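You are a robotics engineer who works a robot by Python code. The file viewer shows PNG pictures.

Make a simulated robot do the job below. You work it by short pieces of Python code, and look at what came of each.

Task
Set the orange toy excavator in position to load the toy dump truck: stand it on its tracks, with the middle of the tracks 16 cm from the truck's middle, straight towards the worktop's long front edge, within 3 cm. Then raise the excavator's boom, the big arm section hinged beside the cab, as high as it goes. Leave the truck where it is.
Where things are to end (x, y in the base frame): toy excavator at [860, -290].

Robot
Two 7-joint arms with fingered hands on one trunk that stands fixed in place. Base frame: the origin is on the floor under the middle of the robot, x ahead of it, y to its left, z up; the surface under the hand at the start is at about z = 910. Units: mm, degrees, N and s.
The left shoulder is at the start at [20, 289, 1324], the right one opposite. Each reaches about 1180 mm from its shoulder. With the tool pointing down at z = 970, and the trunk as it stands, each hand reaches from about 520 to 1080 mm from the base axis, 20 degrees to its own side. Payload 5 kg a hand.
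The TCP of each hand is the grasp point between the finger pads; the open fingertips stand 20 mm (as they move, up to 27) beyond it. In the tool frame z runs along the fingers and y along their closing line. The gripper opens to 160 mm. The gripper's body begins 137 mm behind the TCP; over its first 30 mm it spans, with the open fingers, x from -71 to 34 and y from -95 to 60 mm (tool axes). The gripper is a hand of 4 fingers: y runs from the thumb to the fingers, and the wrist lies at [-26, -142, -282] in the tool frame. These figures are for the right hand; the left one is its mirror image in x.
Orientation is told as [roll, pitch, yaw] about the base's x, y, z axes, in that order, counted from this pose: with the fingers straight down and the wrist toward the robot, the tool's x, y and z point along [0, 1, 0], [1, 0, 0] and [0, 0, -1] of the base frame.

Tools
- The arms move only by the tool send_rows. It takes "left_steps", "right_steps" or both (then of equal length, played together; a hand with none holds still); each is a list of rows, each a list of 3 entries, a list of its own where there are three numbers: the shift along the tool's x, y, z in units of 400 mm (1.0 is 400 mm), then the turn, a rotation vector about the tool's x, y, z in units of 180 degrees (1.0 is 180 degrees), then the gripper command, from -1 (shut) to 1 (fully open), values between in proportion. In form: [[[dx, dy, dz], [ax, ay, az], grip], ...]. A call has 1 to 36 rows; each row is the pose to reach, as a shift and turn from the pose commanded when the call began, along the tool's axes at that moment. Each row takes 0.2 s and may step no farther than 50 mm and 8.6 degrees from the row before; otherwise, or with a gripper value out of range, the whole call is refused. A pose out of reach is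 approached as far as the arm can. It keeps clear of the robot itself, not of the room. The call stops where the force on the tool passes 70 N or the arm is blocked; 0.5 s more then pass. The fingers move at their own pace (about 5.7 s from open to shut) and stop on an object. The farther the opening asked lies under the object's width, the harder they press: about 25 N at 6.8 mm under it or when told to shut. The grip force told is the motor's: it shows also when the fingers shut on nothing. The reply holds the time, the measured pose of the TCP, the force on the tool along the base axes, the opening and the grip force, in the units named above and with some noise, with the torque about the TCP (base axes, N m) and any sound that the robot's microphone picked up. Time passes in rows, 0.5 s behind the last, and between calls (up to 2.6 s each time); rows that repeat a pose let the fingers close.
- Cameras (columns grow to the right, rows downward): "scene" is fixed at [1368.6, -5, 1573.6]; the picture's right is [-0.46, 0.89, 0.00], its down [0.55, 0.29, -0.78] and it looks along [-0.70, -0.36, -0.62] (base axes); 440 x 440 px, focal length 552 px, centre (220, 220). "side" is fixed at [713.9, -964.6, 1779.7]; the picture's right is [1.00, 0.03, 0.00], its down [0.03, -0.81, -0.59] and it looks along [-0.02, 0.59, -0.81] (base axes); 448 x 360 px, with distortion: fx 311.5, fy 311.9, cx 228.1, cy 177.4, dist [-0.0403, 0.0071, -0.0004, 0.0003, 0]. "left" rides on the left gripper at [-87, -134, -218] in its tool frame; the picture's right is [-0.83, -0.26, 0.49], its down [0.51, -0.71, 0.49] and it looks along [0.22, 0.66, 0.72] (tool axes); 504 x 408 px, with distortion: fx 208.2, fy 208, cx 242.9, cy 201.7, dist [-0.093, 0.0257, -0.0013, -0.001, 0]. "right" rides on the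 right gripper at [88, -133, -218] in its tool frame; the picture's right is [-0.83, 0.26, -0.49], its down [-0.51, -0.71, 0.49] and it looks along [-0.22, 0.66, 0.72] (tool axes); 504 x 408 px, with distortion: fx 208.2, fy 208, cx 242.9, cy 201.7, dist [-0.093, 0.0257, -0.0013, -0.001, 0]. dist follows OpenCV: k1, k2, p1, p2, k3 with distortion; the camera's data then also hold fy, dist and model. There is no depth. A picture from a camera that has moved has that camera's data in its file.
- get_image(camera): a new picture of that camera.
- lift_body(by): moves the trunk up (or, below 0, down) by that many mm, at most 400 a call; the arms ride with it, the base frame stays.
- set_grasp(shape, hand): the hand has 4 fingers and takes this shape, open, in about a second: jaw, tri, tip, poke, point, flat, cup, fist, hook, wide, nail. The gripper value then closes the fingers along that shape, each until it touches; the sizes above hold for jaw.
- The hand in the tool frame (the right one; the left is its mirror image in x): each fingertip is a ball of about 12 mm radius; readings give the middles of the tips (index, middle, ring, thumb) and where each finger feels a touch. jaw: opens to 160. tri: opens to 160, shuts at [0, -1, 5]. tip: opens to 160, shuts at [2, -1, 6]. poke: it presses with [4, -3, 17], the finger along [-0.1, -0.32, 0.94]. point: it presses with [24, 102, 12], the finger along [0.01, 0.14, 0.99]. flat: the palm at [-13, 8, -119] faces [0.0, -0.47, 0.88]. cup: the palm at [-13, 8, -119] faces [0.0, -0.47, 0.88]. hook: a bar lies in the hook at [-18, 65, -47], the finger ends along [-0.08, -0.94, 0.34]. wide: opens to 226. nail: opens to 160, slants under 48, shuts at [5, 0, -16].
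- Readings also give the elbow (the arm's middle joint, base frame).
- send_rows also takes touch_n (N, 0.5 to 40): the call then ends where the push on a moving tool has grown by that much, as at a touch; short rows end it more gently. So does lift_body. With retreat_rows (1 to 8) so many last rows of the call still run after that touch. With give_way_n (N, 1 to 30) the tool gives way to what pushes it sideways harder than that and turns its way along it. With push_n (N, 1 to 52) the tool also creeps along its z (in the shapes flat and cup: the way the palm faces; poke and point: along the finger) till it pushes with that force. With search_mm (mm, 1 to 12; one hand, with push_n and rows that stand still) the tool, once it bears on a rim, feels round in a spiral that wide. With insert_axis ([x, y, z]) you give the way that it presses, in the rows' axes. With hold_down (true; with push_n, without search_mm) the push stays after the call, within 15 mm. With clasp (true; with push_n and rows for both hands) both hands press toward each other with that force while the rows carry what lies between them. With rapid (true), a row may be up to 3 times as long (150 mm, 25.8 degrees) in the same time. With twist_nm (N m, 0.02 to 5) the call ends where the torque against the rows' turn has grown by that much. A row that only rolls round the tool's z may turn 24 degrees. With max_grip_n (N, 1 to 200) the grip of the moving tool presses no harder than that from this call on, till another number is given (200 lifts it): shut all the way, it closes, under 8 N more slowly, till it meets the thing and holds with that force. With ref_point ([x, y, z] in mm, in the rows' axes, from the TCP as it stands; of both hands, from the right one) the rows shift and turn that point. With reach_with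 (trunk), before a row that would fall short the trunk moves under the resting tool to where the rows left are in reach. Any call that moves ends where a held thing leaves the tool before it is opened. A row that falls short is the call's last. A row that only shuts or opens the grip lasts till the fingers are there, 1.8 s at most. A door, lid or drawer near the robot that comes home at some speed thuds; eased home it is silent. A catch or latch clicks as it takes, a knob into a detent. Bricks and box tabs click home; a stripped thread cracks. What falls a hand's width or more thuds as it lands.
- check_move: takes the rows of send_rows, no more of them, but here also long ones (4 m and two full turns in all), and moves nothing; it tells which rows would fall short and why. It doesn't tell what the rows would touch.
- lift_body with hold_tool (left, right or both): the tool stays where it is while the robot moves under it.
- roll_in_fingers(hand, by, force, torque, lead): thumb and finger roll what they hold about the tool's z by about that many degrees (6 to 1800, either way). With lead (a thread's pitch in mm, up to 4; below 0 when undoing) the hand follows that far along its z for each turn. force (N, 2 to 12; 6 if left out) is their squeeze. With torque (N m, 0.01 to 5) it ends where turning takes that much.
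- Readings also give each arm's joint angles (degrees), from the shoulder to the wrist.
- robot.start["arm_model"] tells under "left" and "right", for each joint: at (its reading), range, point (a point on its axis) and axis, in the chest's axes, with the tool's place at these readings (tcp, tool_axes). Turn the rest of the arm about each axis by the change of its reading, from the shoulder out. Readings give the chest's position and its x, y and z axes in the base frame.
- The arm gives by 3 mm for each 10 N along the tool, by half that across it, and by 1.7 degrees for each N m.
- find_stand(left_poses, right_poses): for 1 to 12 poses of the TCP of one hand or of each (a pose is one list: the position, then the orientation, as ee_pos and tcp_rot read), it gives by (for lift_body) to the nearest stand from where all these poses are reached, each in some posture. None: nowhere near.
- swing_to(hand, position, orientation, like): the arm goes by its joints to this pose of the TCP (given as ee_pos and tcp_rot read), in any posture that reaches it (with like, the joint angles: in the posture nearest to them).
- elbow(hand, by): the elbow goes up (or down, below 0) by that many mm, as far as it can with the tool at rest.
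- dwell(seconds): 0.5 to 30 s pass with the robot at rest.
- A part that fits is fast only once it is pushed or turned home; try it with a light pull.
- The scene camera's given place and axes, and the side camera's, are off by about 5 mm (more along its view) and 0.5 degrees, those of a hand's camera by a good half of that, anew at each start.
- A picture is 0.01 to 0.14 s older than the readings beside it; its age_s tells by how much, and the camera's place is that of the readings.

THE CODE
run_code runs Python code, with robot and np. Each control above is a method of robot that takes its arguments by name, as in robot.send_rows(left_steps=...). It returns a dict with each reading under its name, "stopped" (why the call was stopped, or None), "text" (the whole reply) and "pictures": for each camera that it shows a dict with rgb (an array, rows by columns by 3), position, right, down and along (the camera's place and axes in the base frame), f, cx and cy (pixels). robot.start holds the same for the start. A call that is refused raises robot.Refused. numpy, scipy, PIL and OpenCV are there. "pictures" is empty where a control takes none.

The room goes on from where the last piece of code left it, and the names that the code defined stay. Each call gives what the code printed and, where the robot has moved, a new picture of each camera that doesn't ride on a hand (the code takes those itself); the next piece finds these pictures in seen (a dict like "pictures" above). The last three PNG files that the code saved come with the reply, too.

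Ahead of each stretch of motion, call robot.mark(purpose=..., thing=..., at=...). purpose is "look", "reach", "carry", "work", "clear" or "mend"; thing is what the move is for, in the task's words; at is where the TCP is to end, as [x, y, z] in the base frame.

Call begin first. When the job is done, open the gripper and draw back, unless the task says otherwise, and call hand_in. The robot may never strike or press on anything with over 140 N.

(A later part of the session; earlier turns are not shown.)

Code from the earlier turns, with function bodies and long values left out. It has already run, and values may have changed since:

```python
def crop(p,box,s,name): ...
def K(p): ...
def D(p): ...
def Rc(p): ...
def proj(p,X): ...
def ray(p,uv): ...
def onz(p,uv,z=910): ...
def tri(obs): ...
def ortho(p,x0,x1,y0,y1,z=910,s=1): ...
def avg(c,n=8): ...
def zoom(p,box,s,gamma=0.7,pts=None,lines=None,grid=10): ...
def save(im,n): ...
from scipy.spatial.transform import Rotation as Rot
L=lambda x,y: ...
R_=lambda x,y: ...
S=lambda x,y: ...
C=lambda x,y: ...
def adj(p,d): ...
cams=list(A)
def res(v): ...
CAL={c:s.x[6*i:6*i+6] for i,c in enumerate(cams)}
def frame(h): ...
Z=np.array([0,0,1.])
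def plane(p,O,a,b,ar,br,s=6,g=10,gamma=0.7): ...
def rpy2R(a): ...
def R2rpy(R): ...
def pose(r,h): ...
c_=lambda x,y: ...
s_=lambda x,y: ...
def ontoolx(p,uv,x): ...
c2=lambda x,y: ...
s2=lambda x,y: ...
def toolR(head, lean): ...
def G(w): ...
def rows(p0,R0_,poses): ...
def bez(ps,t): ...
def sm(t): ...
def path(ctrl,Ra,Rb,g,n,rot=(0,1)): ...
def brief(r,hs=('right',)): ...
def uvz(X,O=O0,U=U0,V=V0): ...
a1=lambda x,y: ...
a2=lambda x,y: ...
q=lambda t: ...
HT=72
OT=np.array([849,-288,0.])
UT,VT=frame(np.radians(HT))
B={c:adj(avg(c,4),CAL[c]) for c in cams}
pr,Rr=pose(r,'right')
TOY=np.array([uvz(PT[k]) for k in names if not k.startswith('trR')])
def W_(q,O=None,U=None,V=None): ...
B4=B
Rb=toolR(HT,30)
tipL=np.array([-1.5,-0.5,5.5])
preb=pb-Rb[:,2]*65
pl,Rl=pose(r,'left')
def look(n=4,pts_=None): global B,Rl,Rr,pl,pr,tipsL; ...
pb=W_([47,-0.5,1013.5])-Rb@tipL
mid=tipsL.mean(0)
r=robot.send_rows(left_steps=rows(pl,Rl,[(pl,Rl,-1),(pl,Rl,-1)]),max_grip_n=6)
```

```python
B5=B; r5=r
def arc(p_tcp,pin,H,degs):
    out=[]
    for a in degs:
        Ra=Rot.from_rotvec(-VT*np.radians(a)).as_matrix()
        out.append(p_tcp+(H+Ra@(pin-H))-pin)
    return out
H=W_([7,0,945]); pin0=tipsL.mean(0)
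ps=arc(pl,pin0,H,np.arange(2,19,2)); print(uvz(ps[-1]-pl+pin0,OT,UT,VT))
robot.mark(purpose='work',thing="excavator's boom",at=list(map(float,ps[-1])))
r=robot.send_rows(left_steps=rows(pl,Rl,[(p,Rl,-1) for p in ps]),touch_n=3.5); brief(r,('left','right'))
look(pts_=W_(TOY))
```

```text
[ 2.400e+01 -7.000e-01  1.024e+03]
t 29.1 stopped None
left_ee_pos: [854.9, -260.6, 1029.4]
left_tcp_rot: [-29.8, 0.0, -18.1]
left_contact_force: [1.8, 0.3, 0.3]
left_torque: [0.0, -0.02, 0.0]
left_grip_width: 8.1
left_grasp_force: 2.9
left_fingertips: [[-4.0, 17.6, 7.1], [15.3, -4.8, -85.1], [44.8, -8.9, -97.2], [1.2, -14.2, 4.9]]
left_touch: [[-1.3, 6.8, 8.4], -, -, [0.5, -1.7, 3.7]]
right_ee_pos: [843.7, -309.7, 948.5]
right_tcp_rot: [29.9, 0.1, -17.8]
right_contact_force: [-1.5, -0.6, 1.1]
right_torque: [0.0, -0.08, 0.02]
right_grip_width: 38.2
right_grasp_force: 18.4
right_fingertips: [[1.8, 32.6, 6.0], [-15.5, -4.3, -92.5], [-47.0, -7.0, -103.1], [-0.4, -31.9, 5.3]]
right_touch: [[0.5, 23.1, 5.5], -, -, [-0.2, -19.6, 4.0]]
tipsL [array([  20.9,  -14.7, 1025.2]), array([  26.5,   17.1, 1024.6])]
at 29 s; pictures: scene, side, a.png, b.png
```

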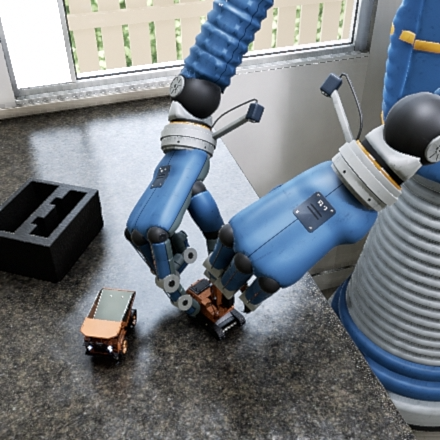

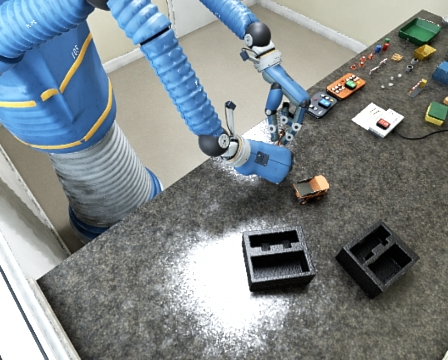

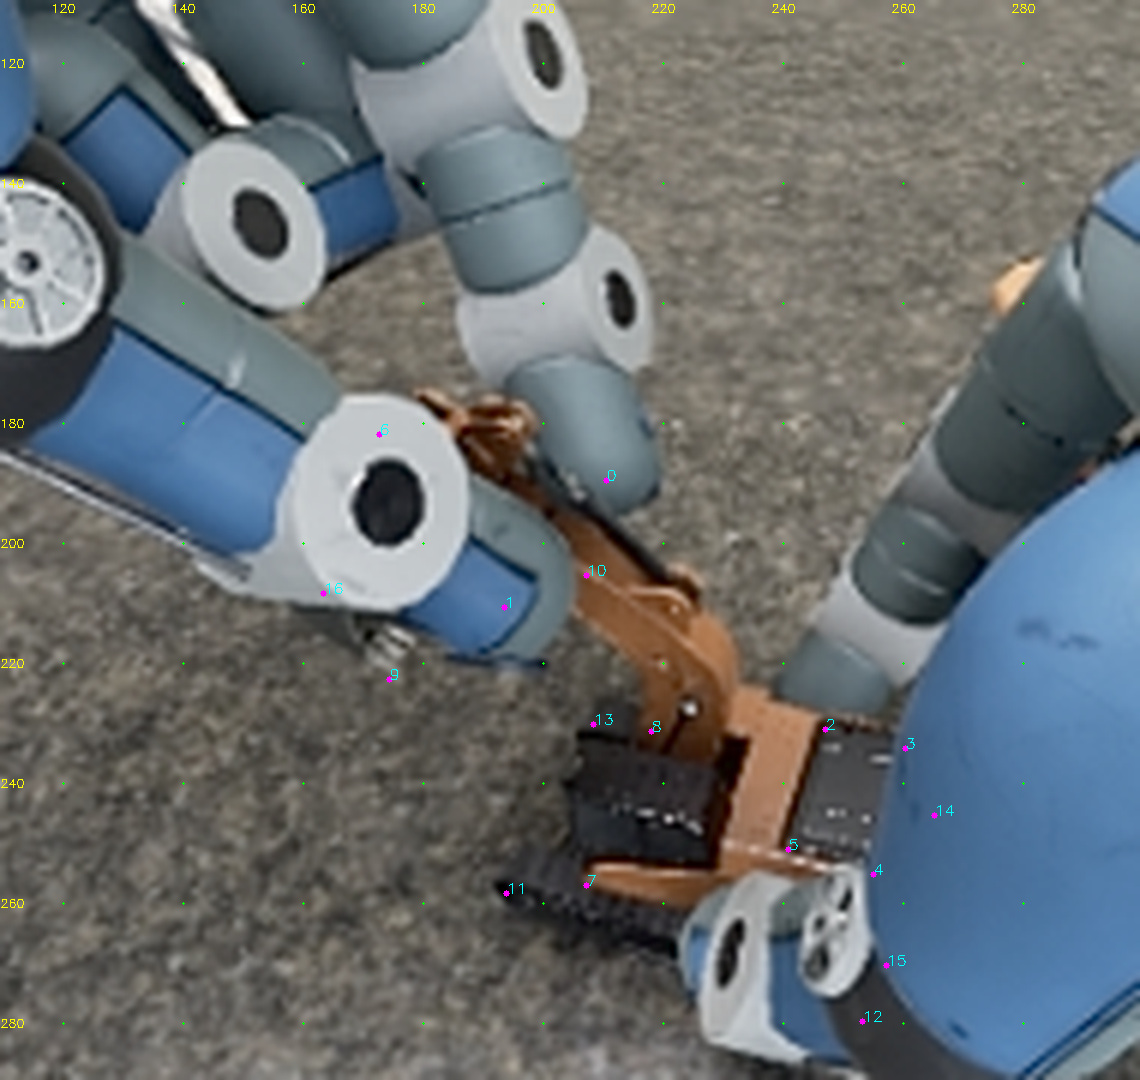

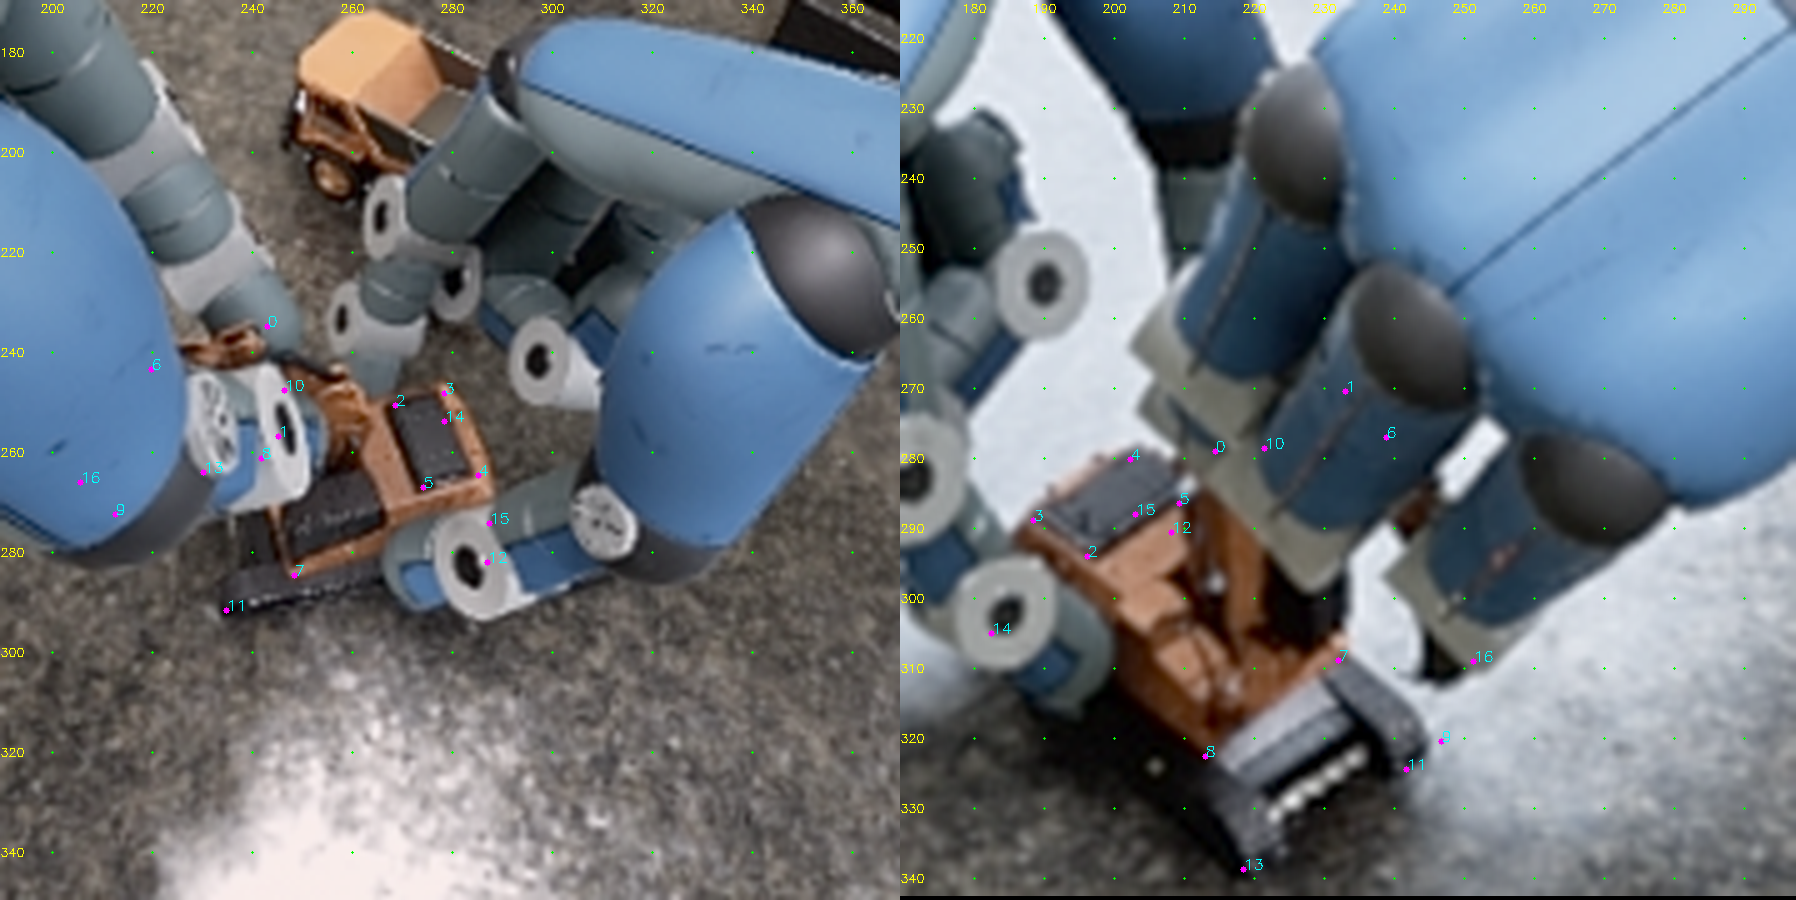

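```python
B6=B; r6=r
pin=tipsL.mean(0)
ps=[p-VT*min(1.2,.4*(i+1)) for i,p in enumerate(arc(pl,pin,H,np.arange(1.5,15.1,1.5)))]
robot.mark(purpose='work',thing="excavator's boom",at=list(map(float,ps[-1])))
r=robot.send_rows(left_steps=rows(pl,Rl,[(p,Rl,-1) for p in ps]),touch_n=3.5); brief(r,('left','right'))
look(pts_=W_(TOY))
```

```text
t 31.6 stopped stopped in row 10 (left hand): the held thing left the tool; the commanded pose is now the measured one
left_ee_pos: [849.8, -282.9, 1029.4]
left_tcp_rot: [-29.8, 0.1, -18.1]
left_contact_force: [0.5, -0.5, -0.2]
left_torque: [0.01, 0.0, 0.0]
left_grip_width: 4.5
left_grasp_force: 5.8
left_fingertips: [[-3.8, 13.3, 5.5], [15.3, -4.8, -85.1], [45.6, -8.8, -96.3], [0.1, -12.5, 3.2]]
left_touch: [[1.6, 3.3, 6.1], -, -, -]
right_ee_pos: [843.8, -309.6, 948.4]
right_tcp_rot: [30.0, 0.2, -18.1]
right_contact_force: [-0.7, 0.2, 0.6]
right_torque: [0.01, -0.01, 0.03]
right_grip_width: 38.2
right_grasp_force: 17.8
right_fingertips: [[1.8, 32.6, 6.0], [-15.5, -4.3, -92.5], [-47.0, -7.0, -103.1], [-0.4, -31.9, 5.3]]
right_touch: [[0.8, 23.3, 6.5], -, -, [0.5, -19.8, 4.7]]
stopped in row 10 (left hand): the held thing left the tool; the commanded pose is now the measured one
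tipsL [array([-1.0000e+00, -1.2500e+01,  1.0265e+03]), array([   3.6,   13.3, 1026.6])]
at 32 s; pictures: scene, side, a.png, b.png
```

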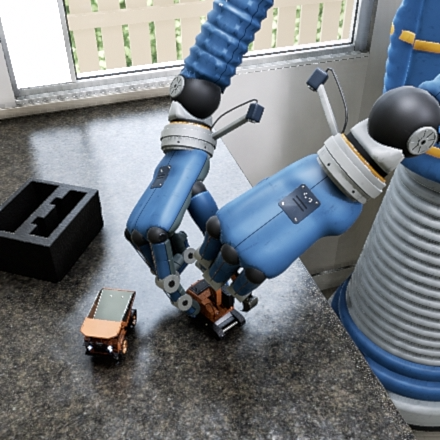

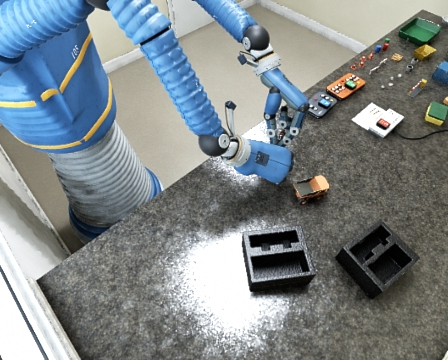

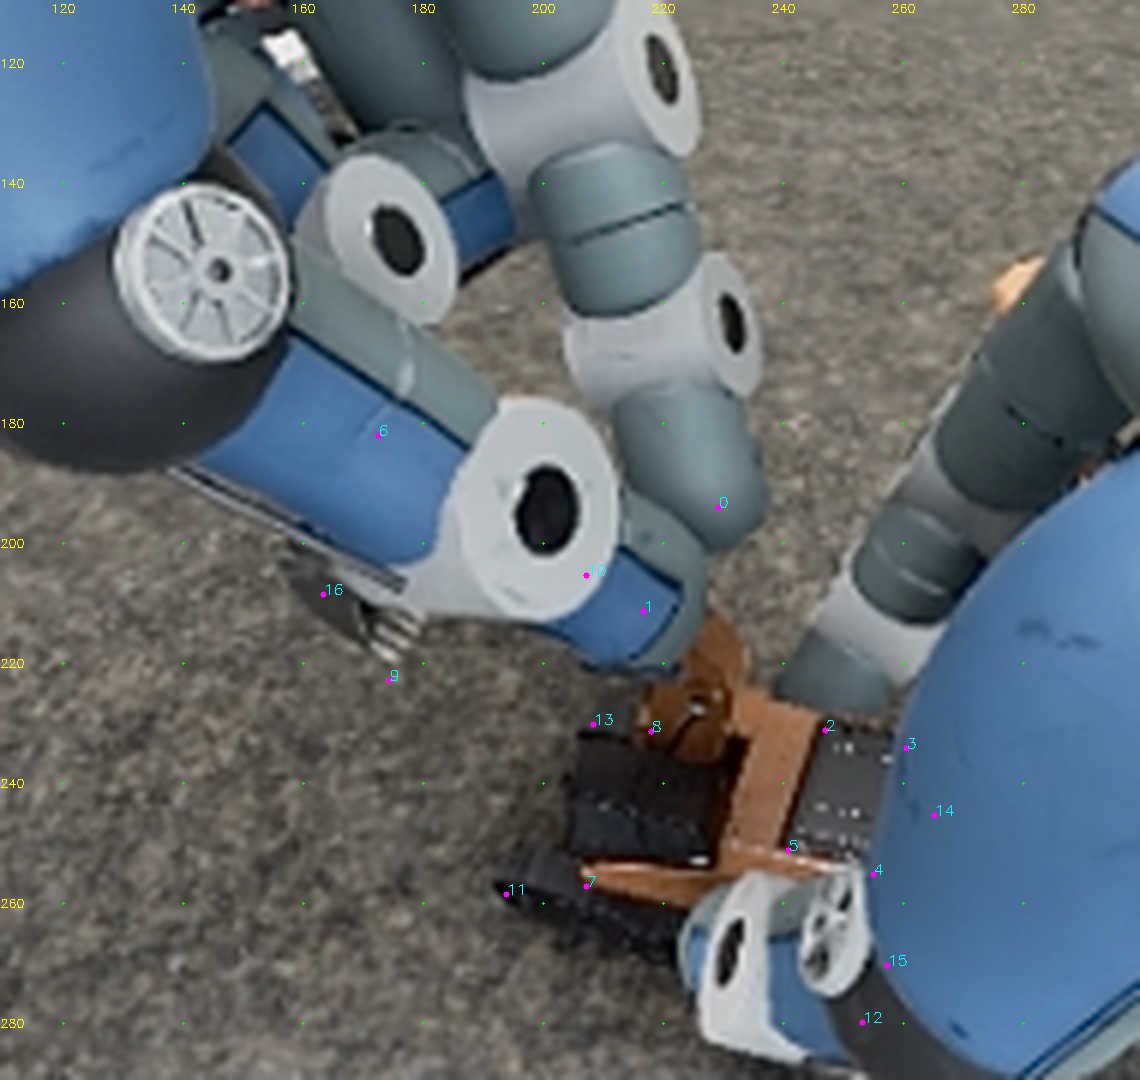

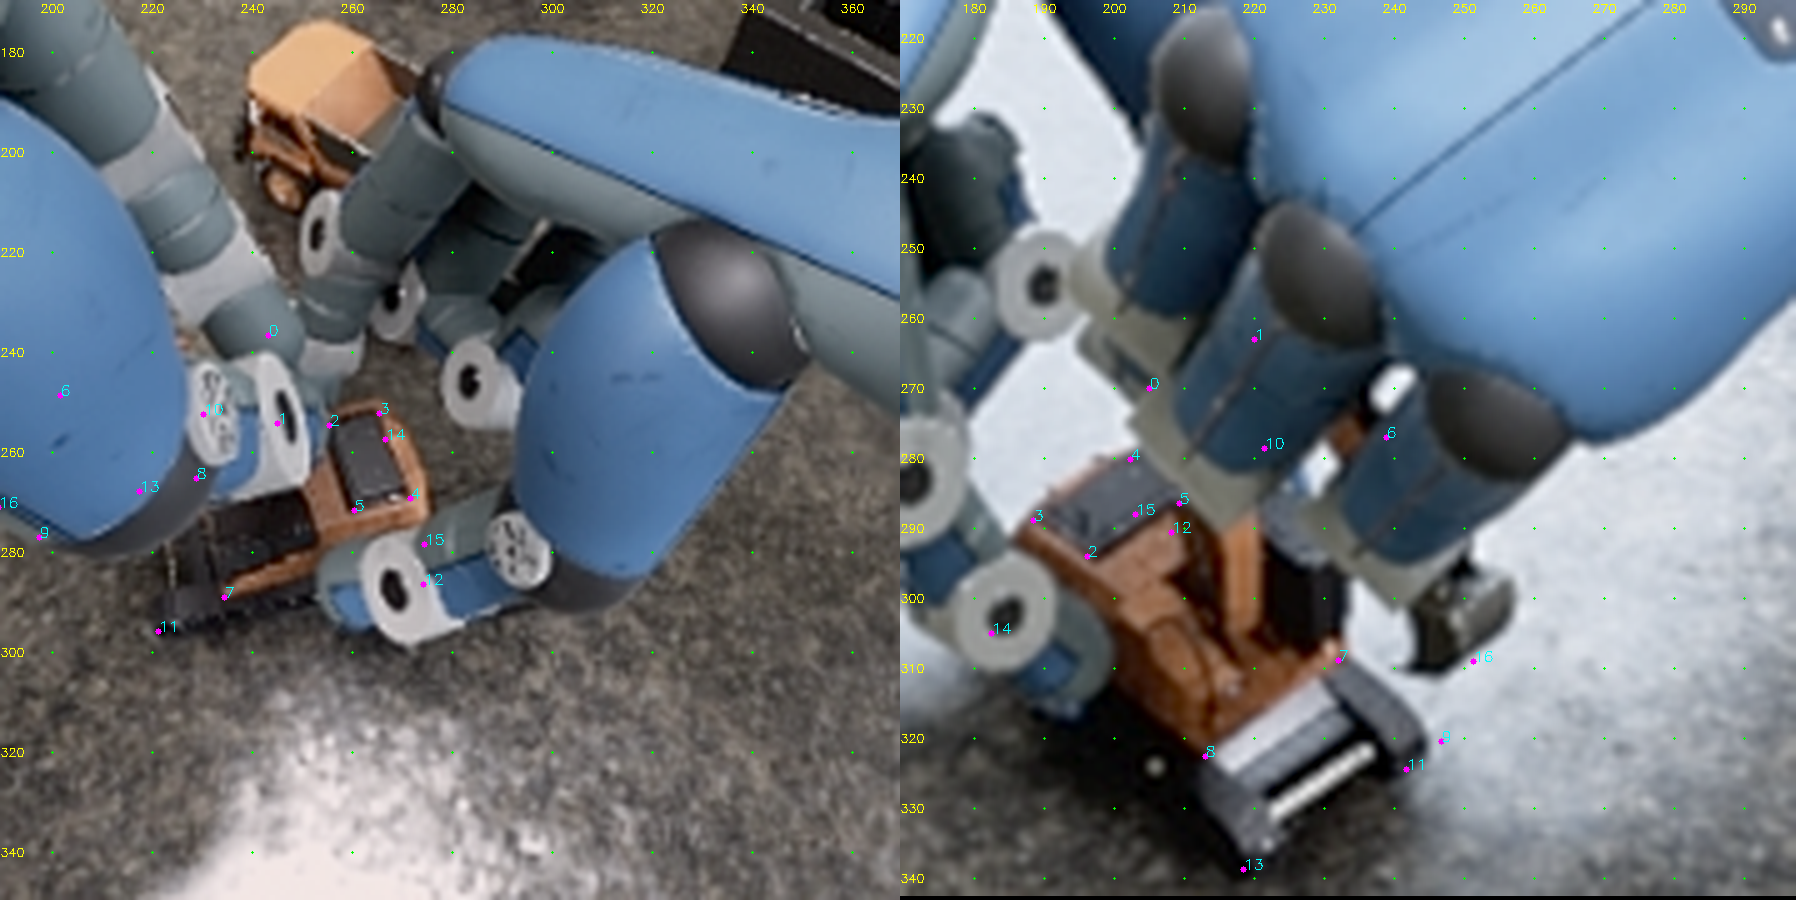

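```python
B7=B; r7=r
np.set_printoptions(suppress=True)
prof=np.array([[3,960],[4,985],[8,1000],[17,1008],[56,1024],[61,1021],[56,1014],[26,997],[20,990],[15,960]],float)
def boomlines(a,Hh=(7,945),v=4):
    c,s=np.cos(np.radians(a)),np.sin(np.radians(a)); M=np.array([[c,-s],[s,c]])
    f=lambda P_,v:W_(np.insert((np.array(P_,float)-Hh)@M.T+Hh,1,v,axis=1))
    return [f(prof,v)],np.vstack([f([[10.6,990.7]],6.5),f([[72,967]],0),f([[20.2,1015.5]],0),f([[54,1041.5]],0)])
ims=[];im2=[]
for Bk,a in [(B4,0),(B6,16),(B7,18)]:
    l,p=boomlines(a); ims.append(zoom(Bk['right'],(160,165,245,265),8,pts=p,lines=l,gamma=.55)); im2.append(zoom(Bk['scene'],(190,255,275,345),8,pts=p,gamma=.55))
save(np.hstack(ims),'a.png'); save(np.hstack(im2),'b.png')
save(np.hstack([zoom(Bk['side'],(250,95,320,165),9,pts=boomlines(a)[1]) for Bk,a in [(B4,0),(B6,16),(B7,18)]]),'c.png')
```

```text
at 32 s; pictures: c.png
```

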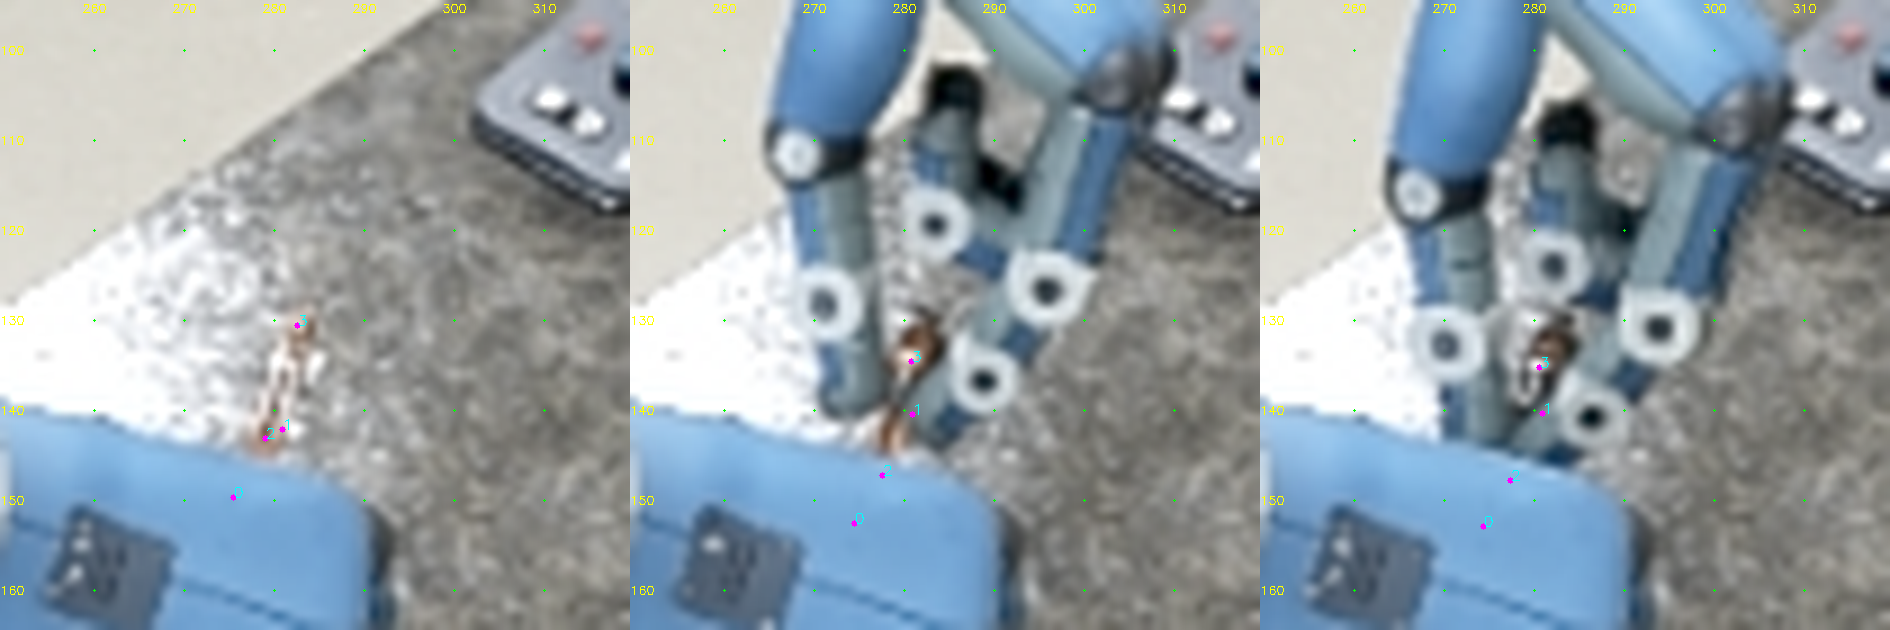

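View /workdir/runs/start0/a.png

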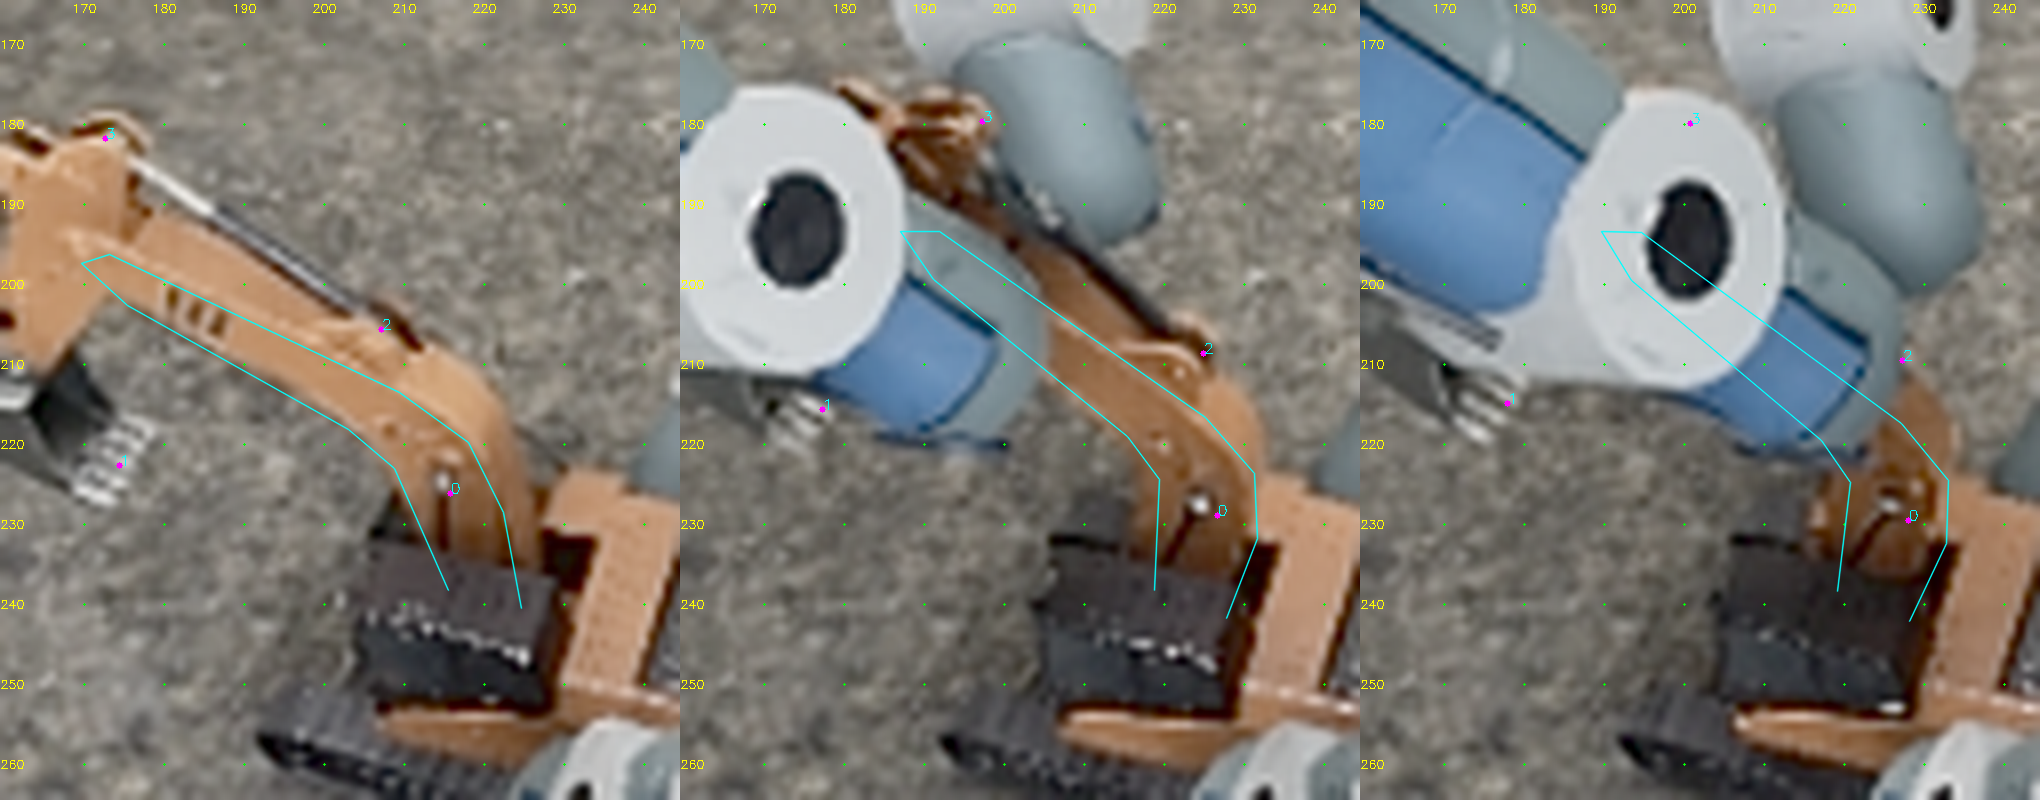

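View /workdir/runs/start0/b.png

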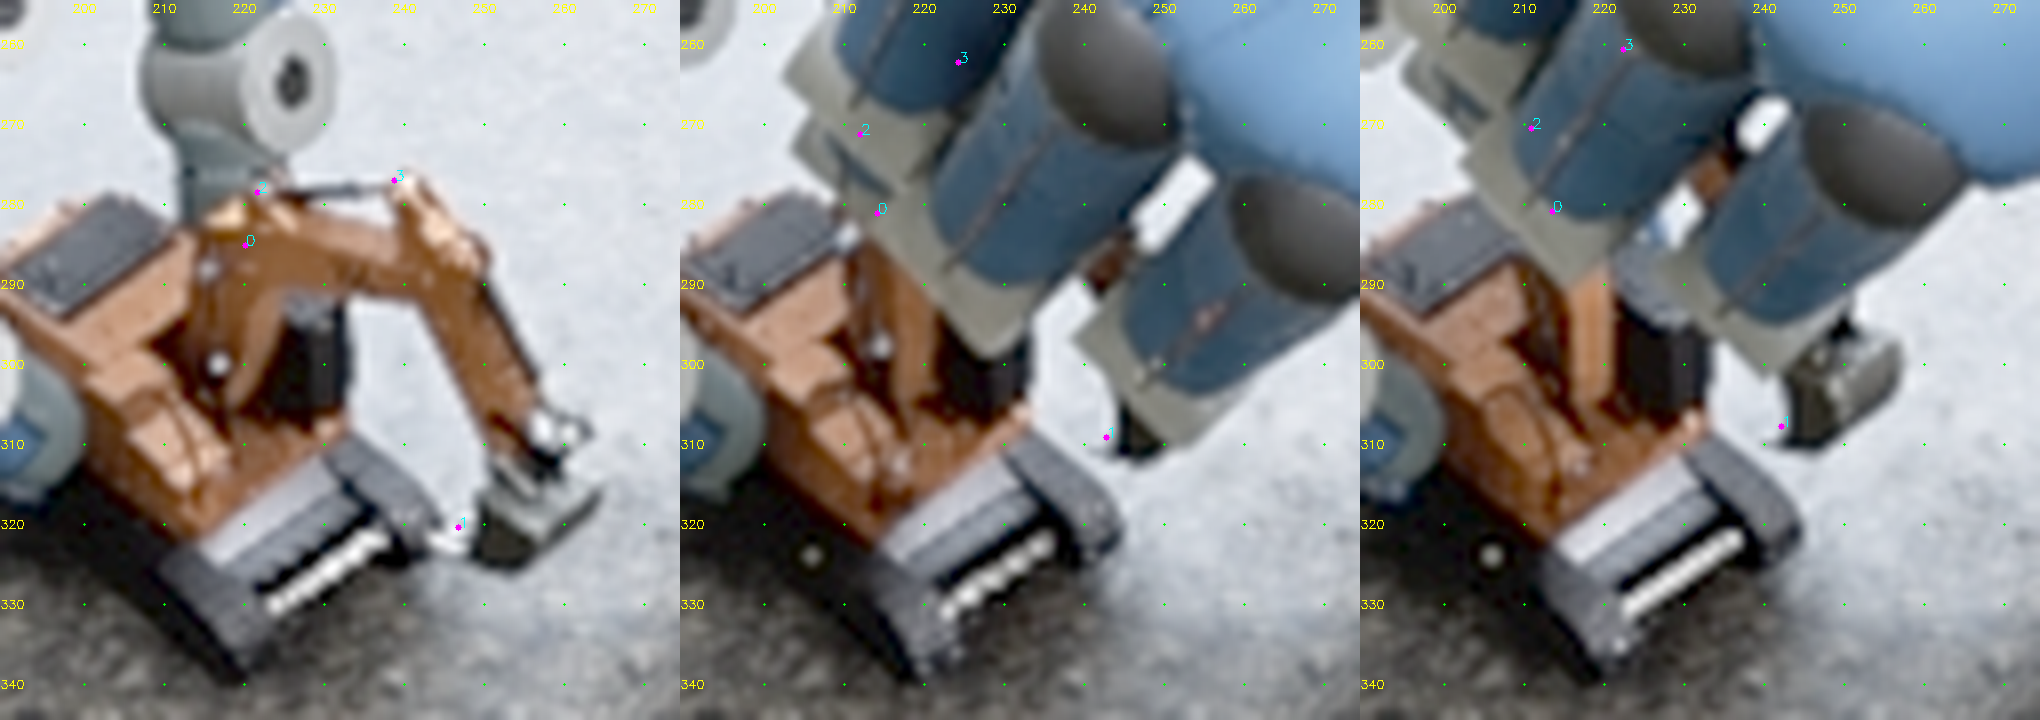

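```python
Rb2=Rot.from_euler('z',6,degrees=True).as_matrix()@Rb; tipL=np.array([-1.8,1.0,5.3])
pb2=W_([23,-0.5,1014.5])-Rb2@tipL
robot.mark(purpose='mend',thing="excavator's boom",at=list(map(float,pb2)))
ls=[(pl,Rl,G(26))]+path([pl,pb2],Rl,Rb2,G(26),5)
rs=[(pr-Z*d,Rr,G(20)) for d in [0,.2,.4,.6,.8,1.0]]
r=robot.send_rows(left_steps=rows(pl,Rl,ls),right_steps=rows(pr,Rr,rs)); brief(r,('left','right'))
look(pts_=boomlines(17)[1])
mid=tipsL.mean(0)
save(np.hstack([zoom(B['right'],(150,150,250,250),9,pts=[mid,mid+4*VT],lines=[tipsL]),zoom(B['left'],(200,200,300,300),9,pts=[mid,mid+4*VT],lines=[tipsL])]),'c.png')
```

```text
t 34.0 stopped None
left_ee_pos: [855.8, -260.7, 1019.8]
left_tcp_rot: [-30.3, -0.1, -11.9]
left_contact_force: [-0.1, -0.3, 1.5]
left_torque: [0.05, 0.03, -0.04]
left_grip_width: 25.8
left_grasp_force: 0.0
left_fingertips: [[-2.9, 26.2, 4.9], [16.2, -5.5, -74.7], [44.2, -11.3, -86.0], [0.1, -27.2, 4.9]]
right_ee_pos: [843.6, -309.7, 948.2]
right_tcp_rot: [30.0, 0.2, -18.1]
right_contact_force: [0.2, 0.6, 1.5]
right_torque: [0.02, -0.07, 0.06]
right_grip_width: 38.2
right_grasp_force: 17.2
right_fingertips: [[1.8, 32.6, 6.0], [-15.5, -4.3, -92.5], [-47.0, -7.0, -103.1], [-0.4, -31.9, 5.3]]
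right_touch: [[1.2, 23.4, 6.0], -, -, [0.9, -19.1, 4.4]]
tipsL [array([  25.9,  -24.6, 1017.1]), array([  22.8,   28.8, 1015.5])]
at 34 s; pictures: scene, side, a.png, b.png, c.png
```

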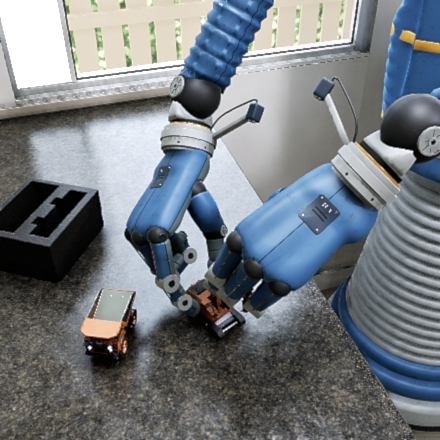

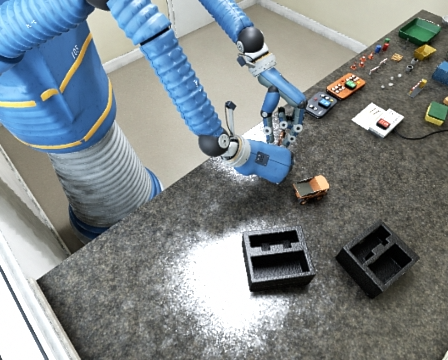

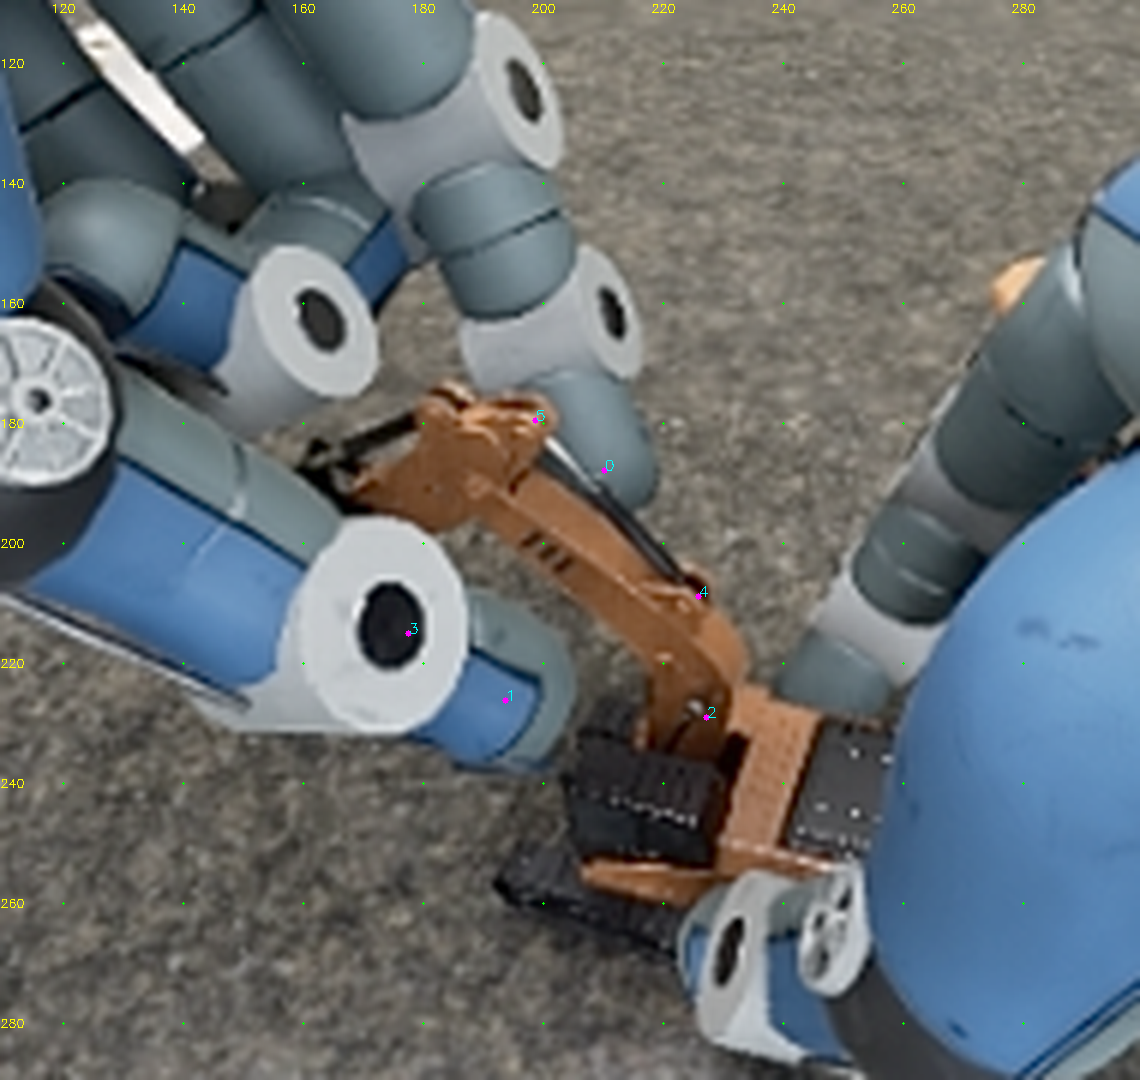

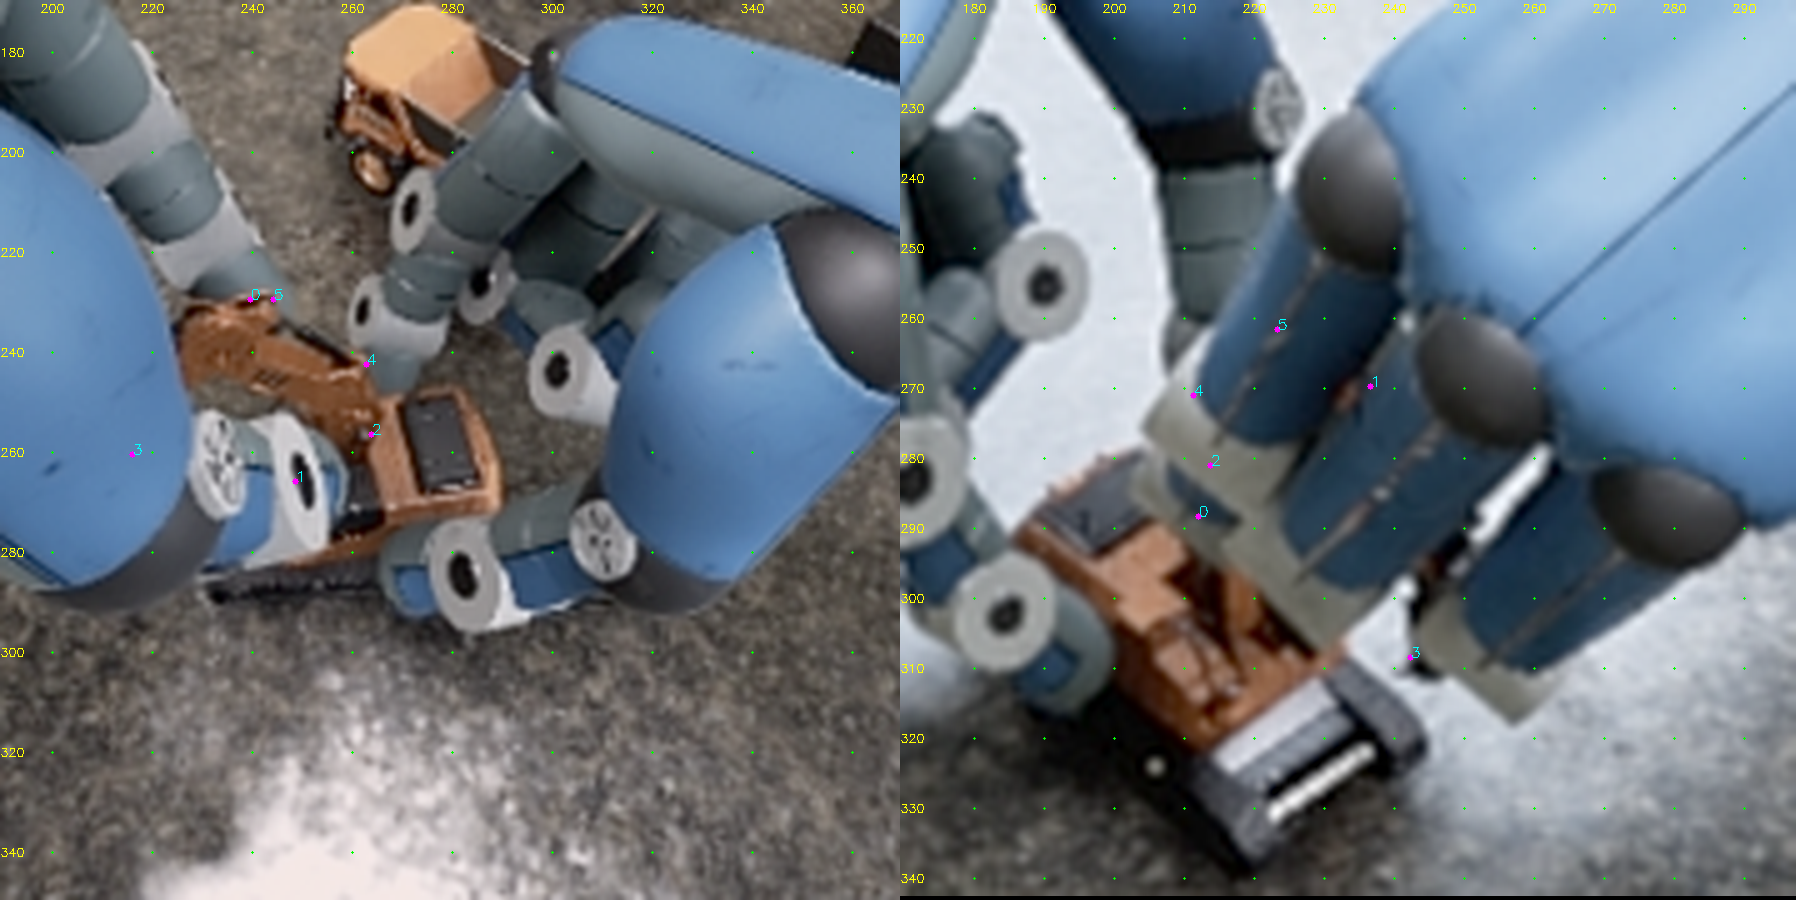

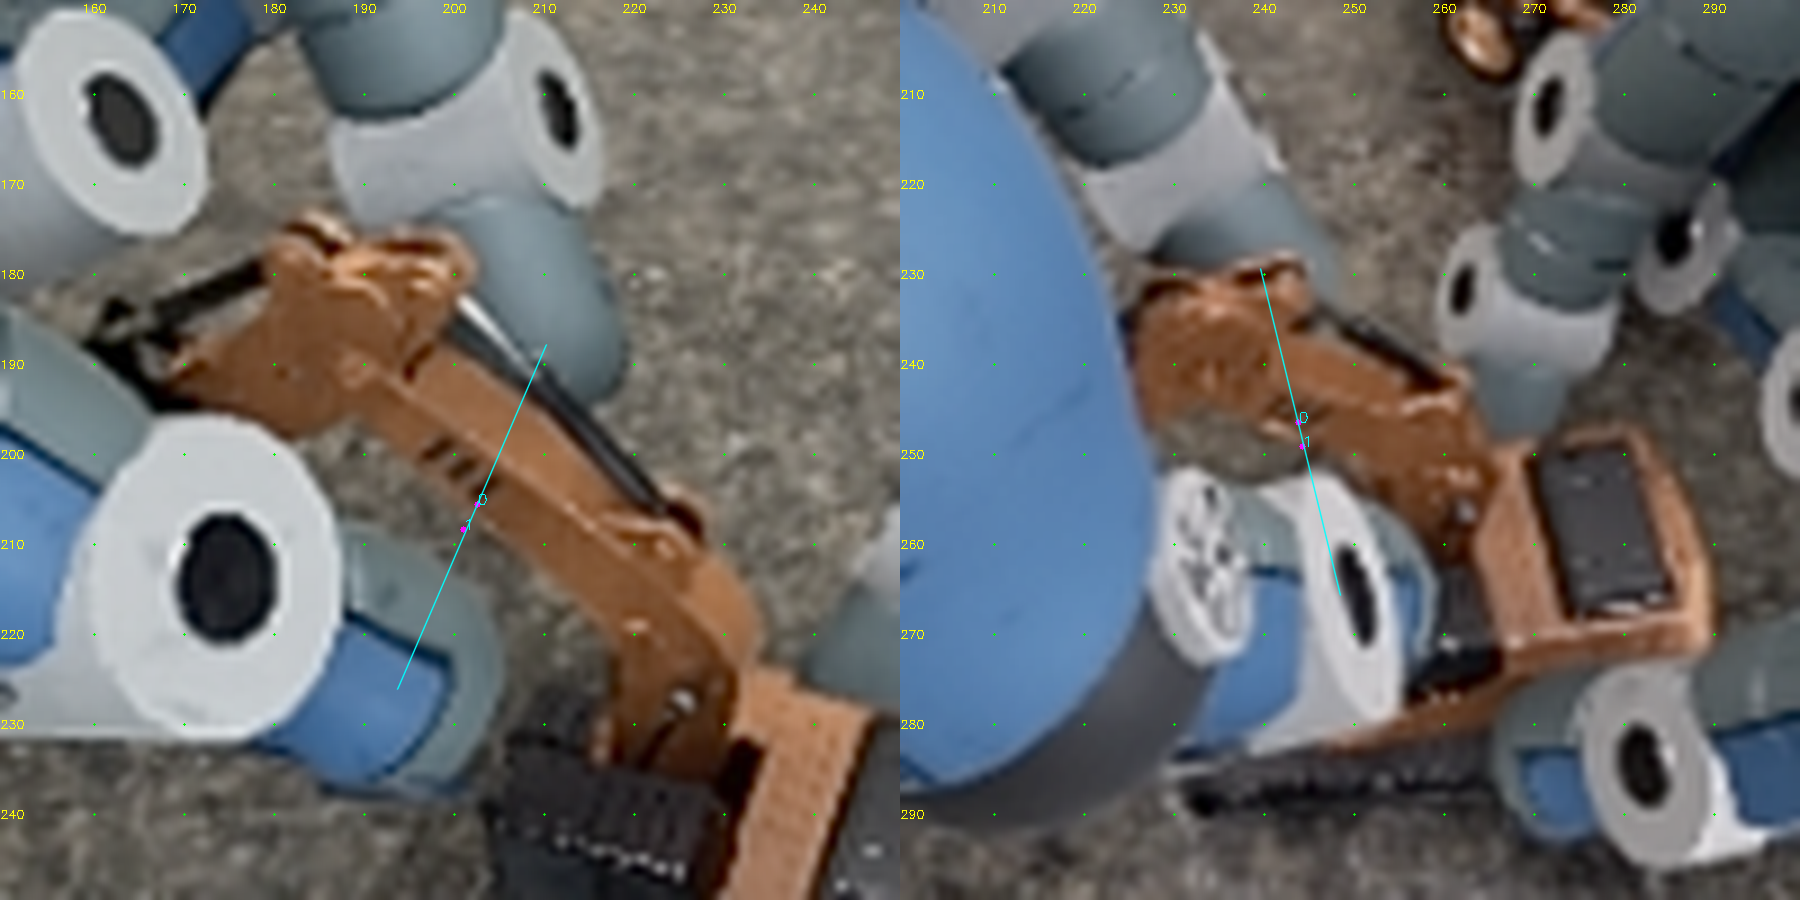

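```python
B8=B
p2=pl-1.5*VT-1.0*UT
robot.mark(purpose='mend',thing="excavator's boom",at=list(map(float,p2)))
r=robot.send_rows(left_steps=rows(pl,Rl,[(p2,Rl,G(20)),(p2,Rl,-1)]),max_grip_n=14); brief(r,('left','right'))
look(pts_=boomlines(17)[1])
```

```text
t 36.2 stopped None
left_ee_pos: [858.1, -262.6, 1018.8]
left_tcp_rot: [-30.2, 0.0, -11.7]
left_contact_force: [0.9, -0.5, -0.1]
left_torque: [0.02, 0.01, 0.01]
left_grip_width: 4.5
left_grasp_force: 14.1
left_fingertips: [[-3.6, 15.1, 7.2], [16.1, -6.3, -86.2], [45.1, -9.6, -99.3], [-0.2, -13.5, 3.6]]
left_touch: [[-2.1, 5.6, 5.7], -, -, [-1.4, -2.8, 4.9]]
right_ee_pos: [843.5, -310.0, 948.2]
right_tcp_rot: [30.0, 0.2, -18.1]
right_contact_force: [-1.6, 1.2, 2.3]
right_torque: [-0.01, -0.06, 0.03]
right_grip_width: 38.2
right_grasp_force: 17.7
right_fingertips: [[1.8, 32.6, 6.0], [-15.5, -4.3, -92.5], [-47.0, -7.0, -103.1], [-0.4, -31.9, 5.3]]
right_touch: [[1.5, 22.9, 6.5], -, -, [1.5, -20.3, 3.9]]
tipsL [array([  21.9,  -16.6, 1014.4]), array([  23.5,   12.4, 1015.8])]
at 36 s; pictures: scene, side, a.png, b.png
```

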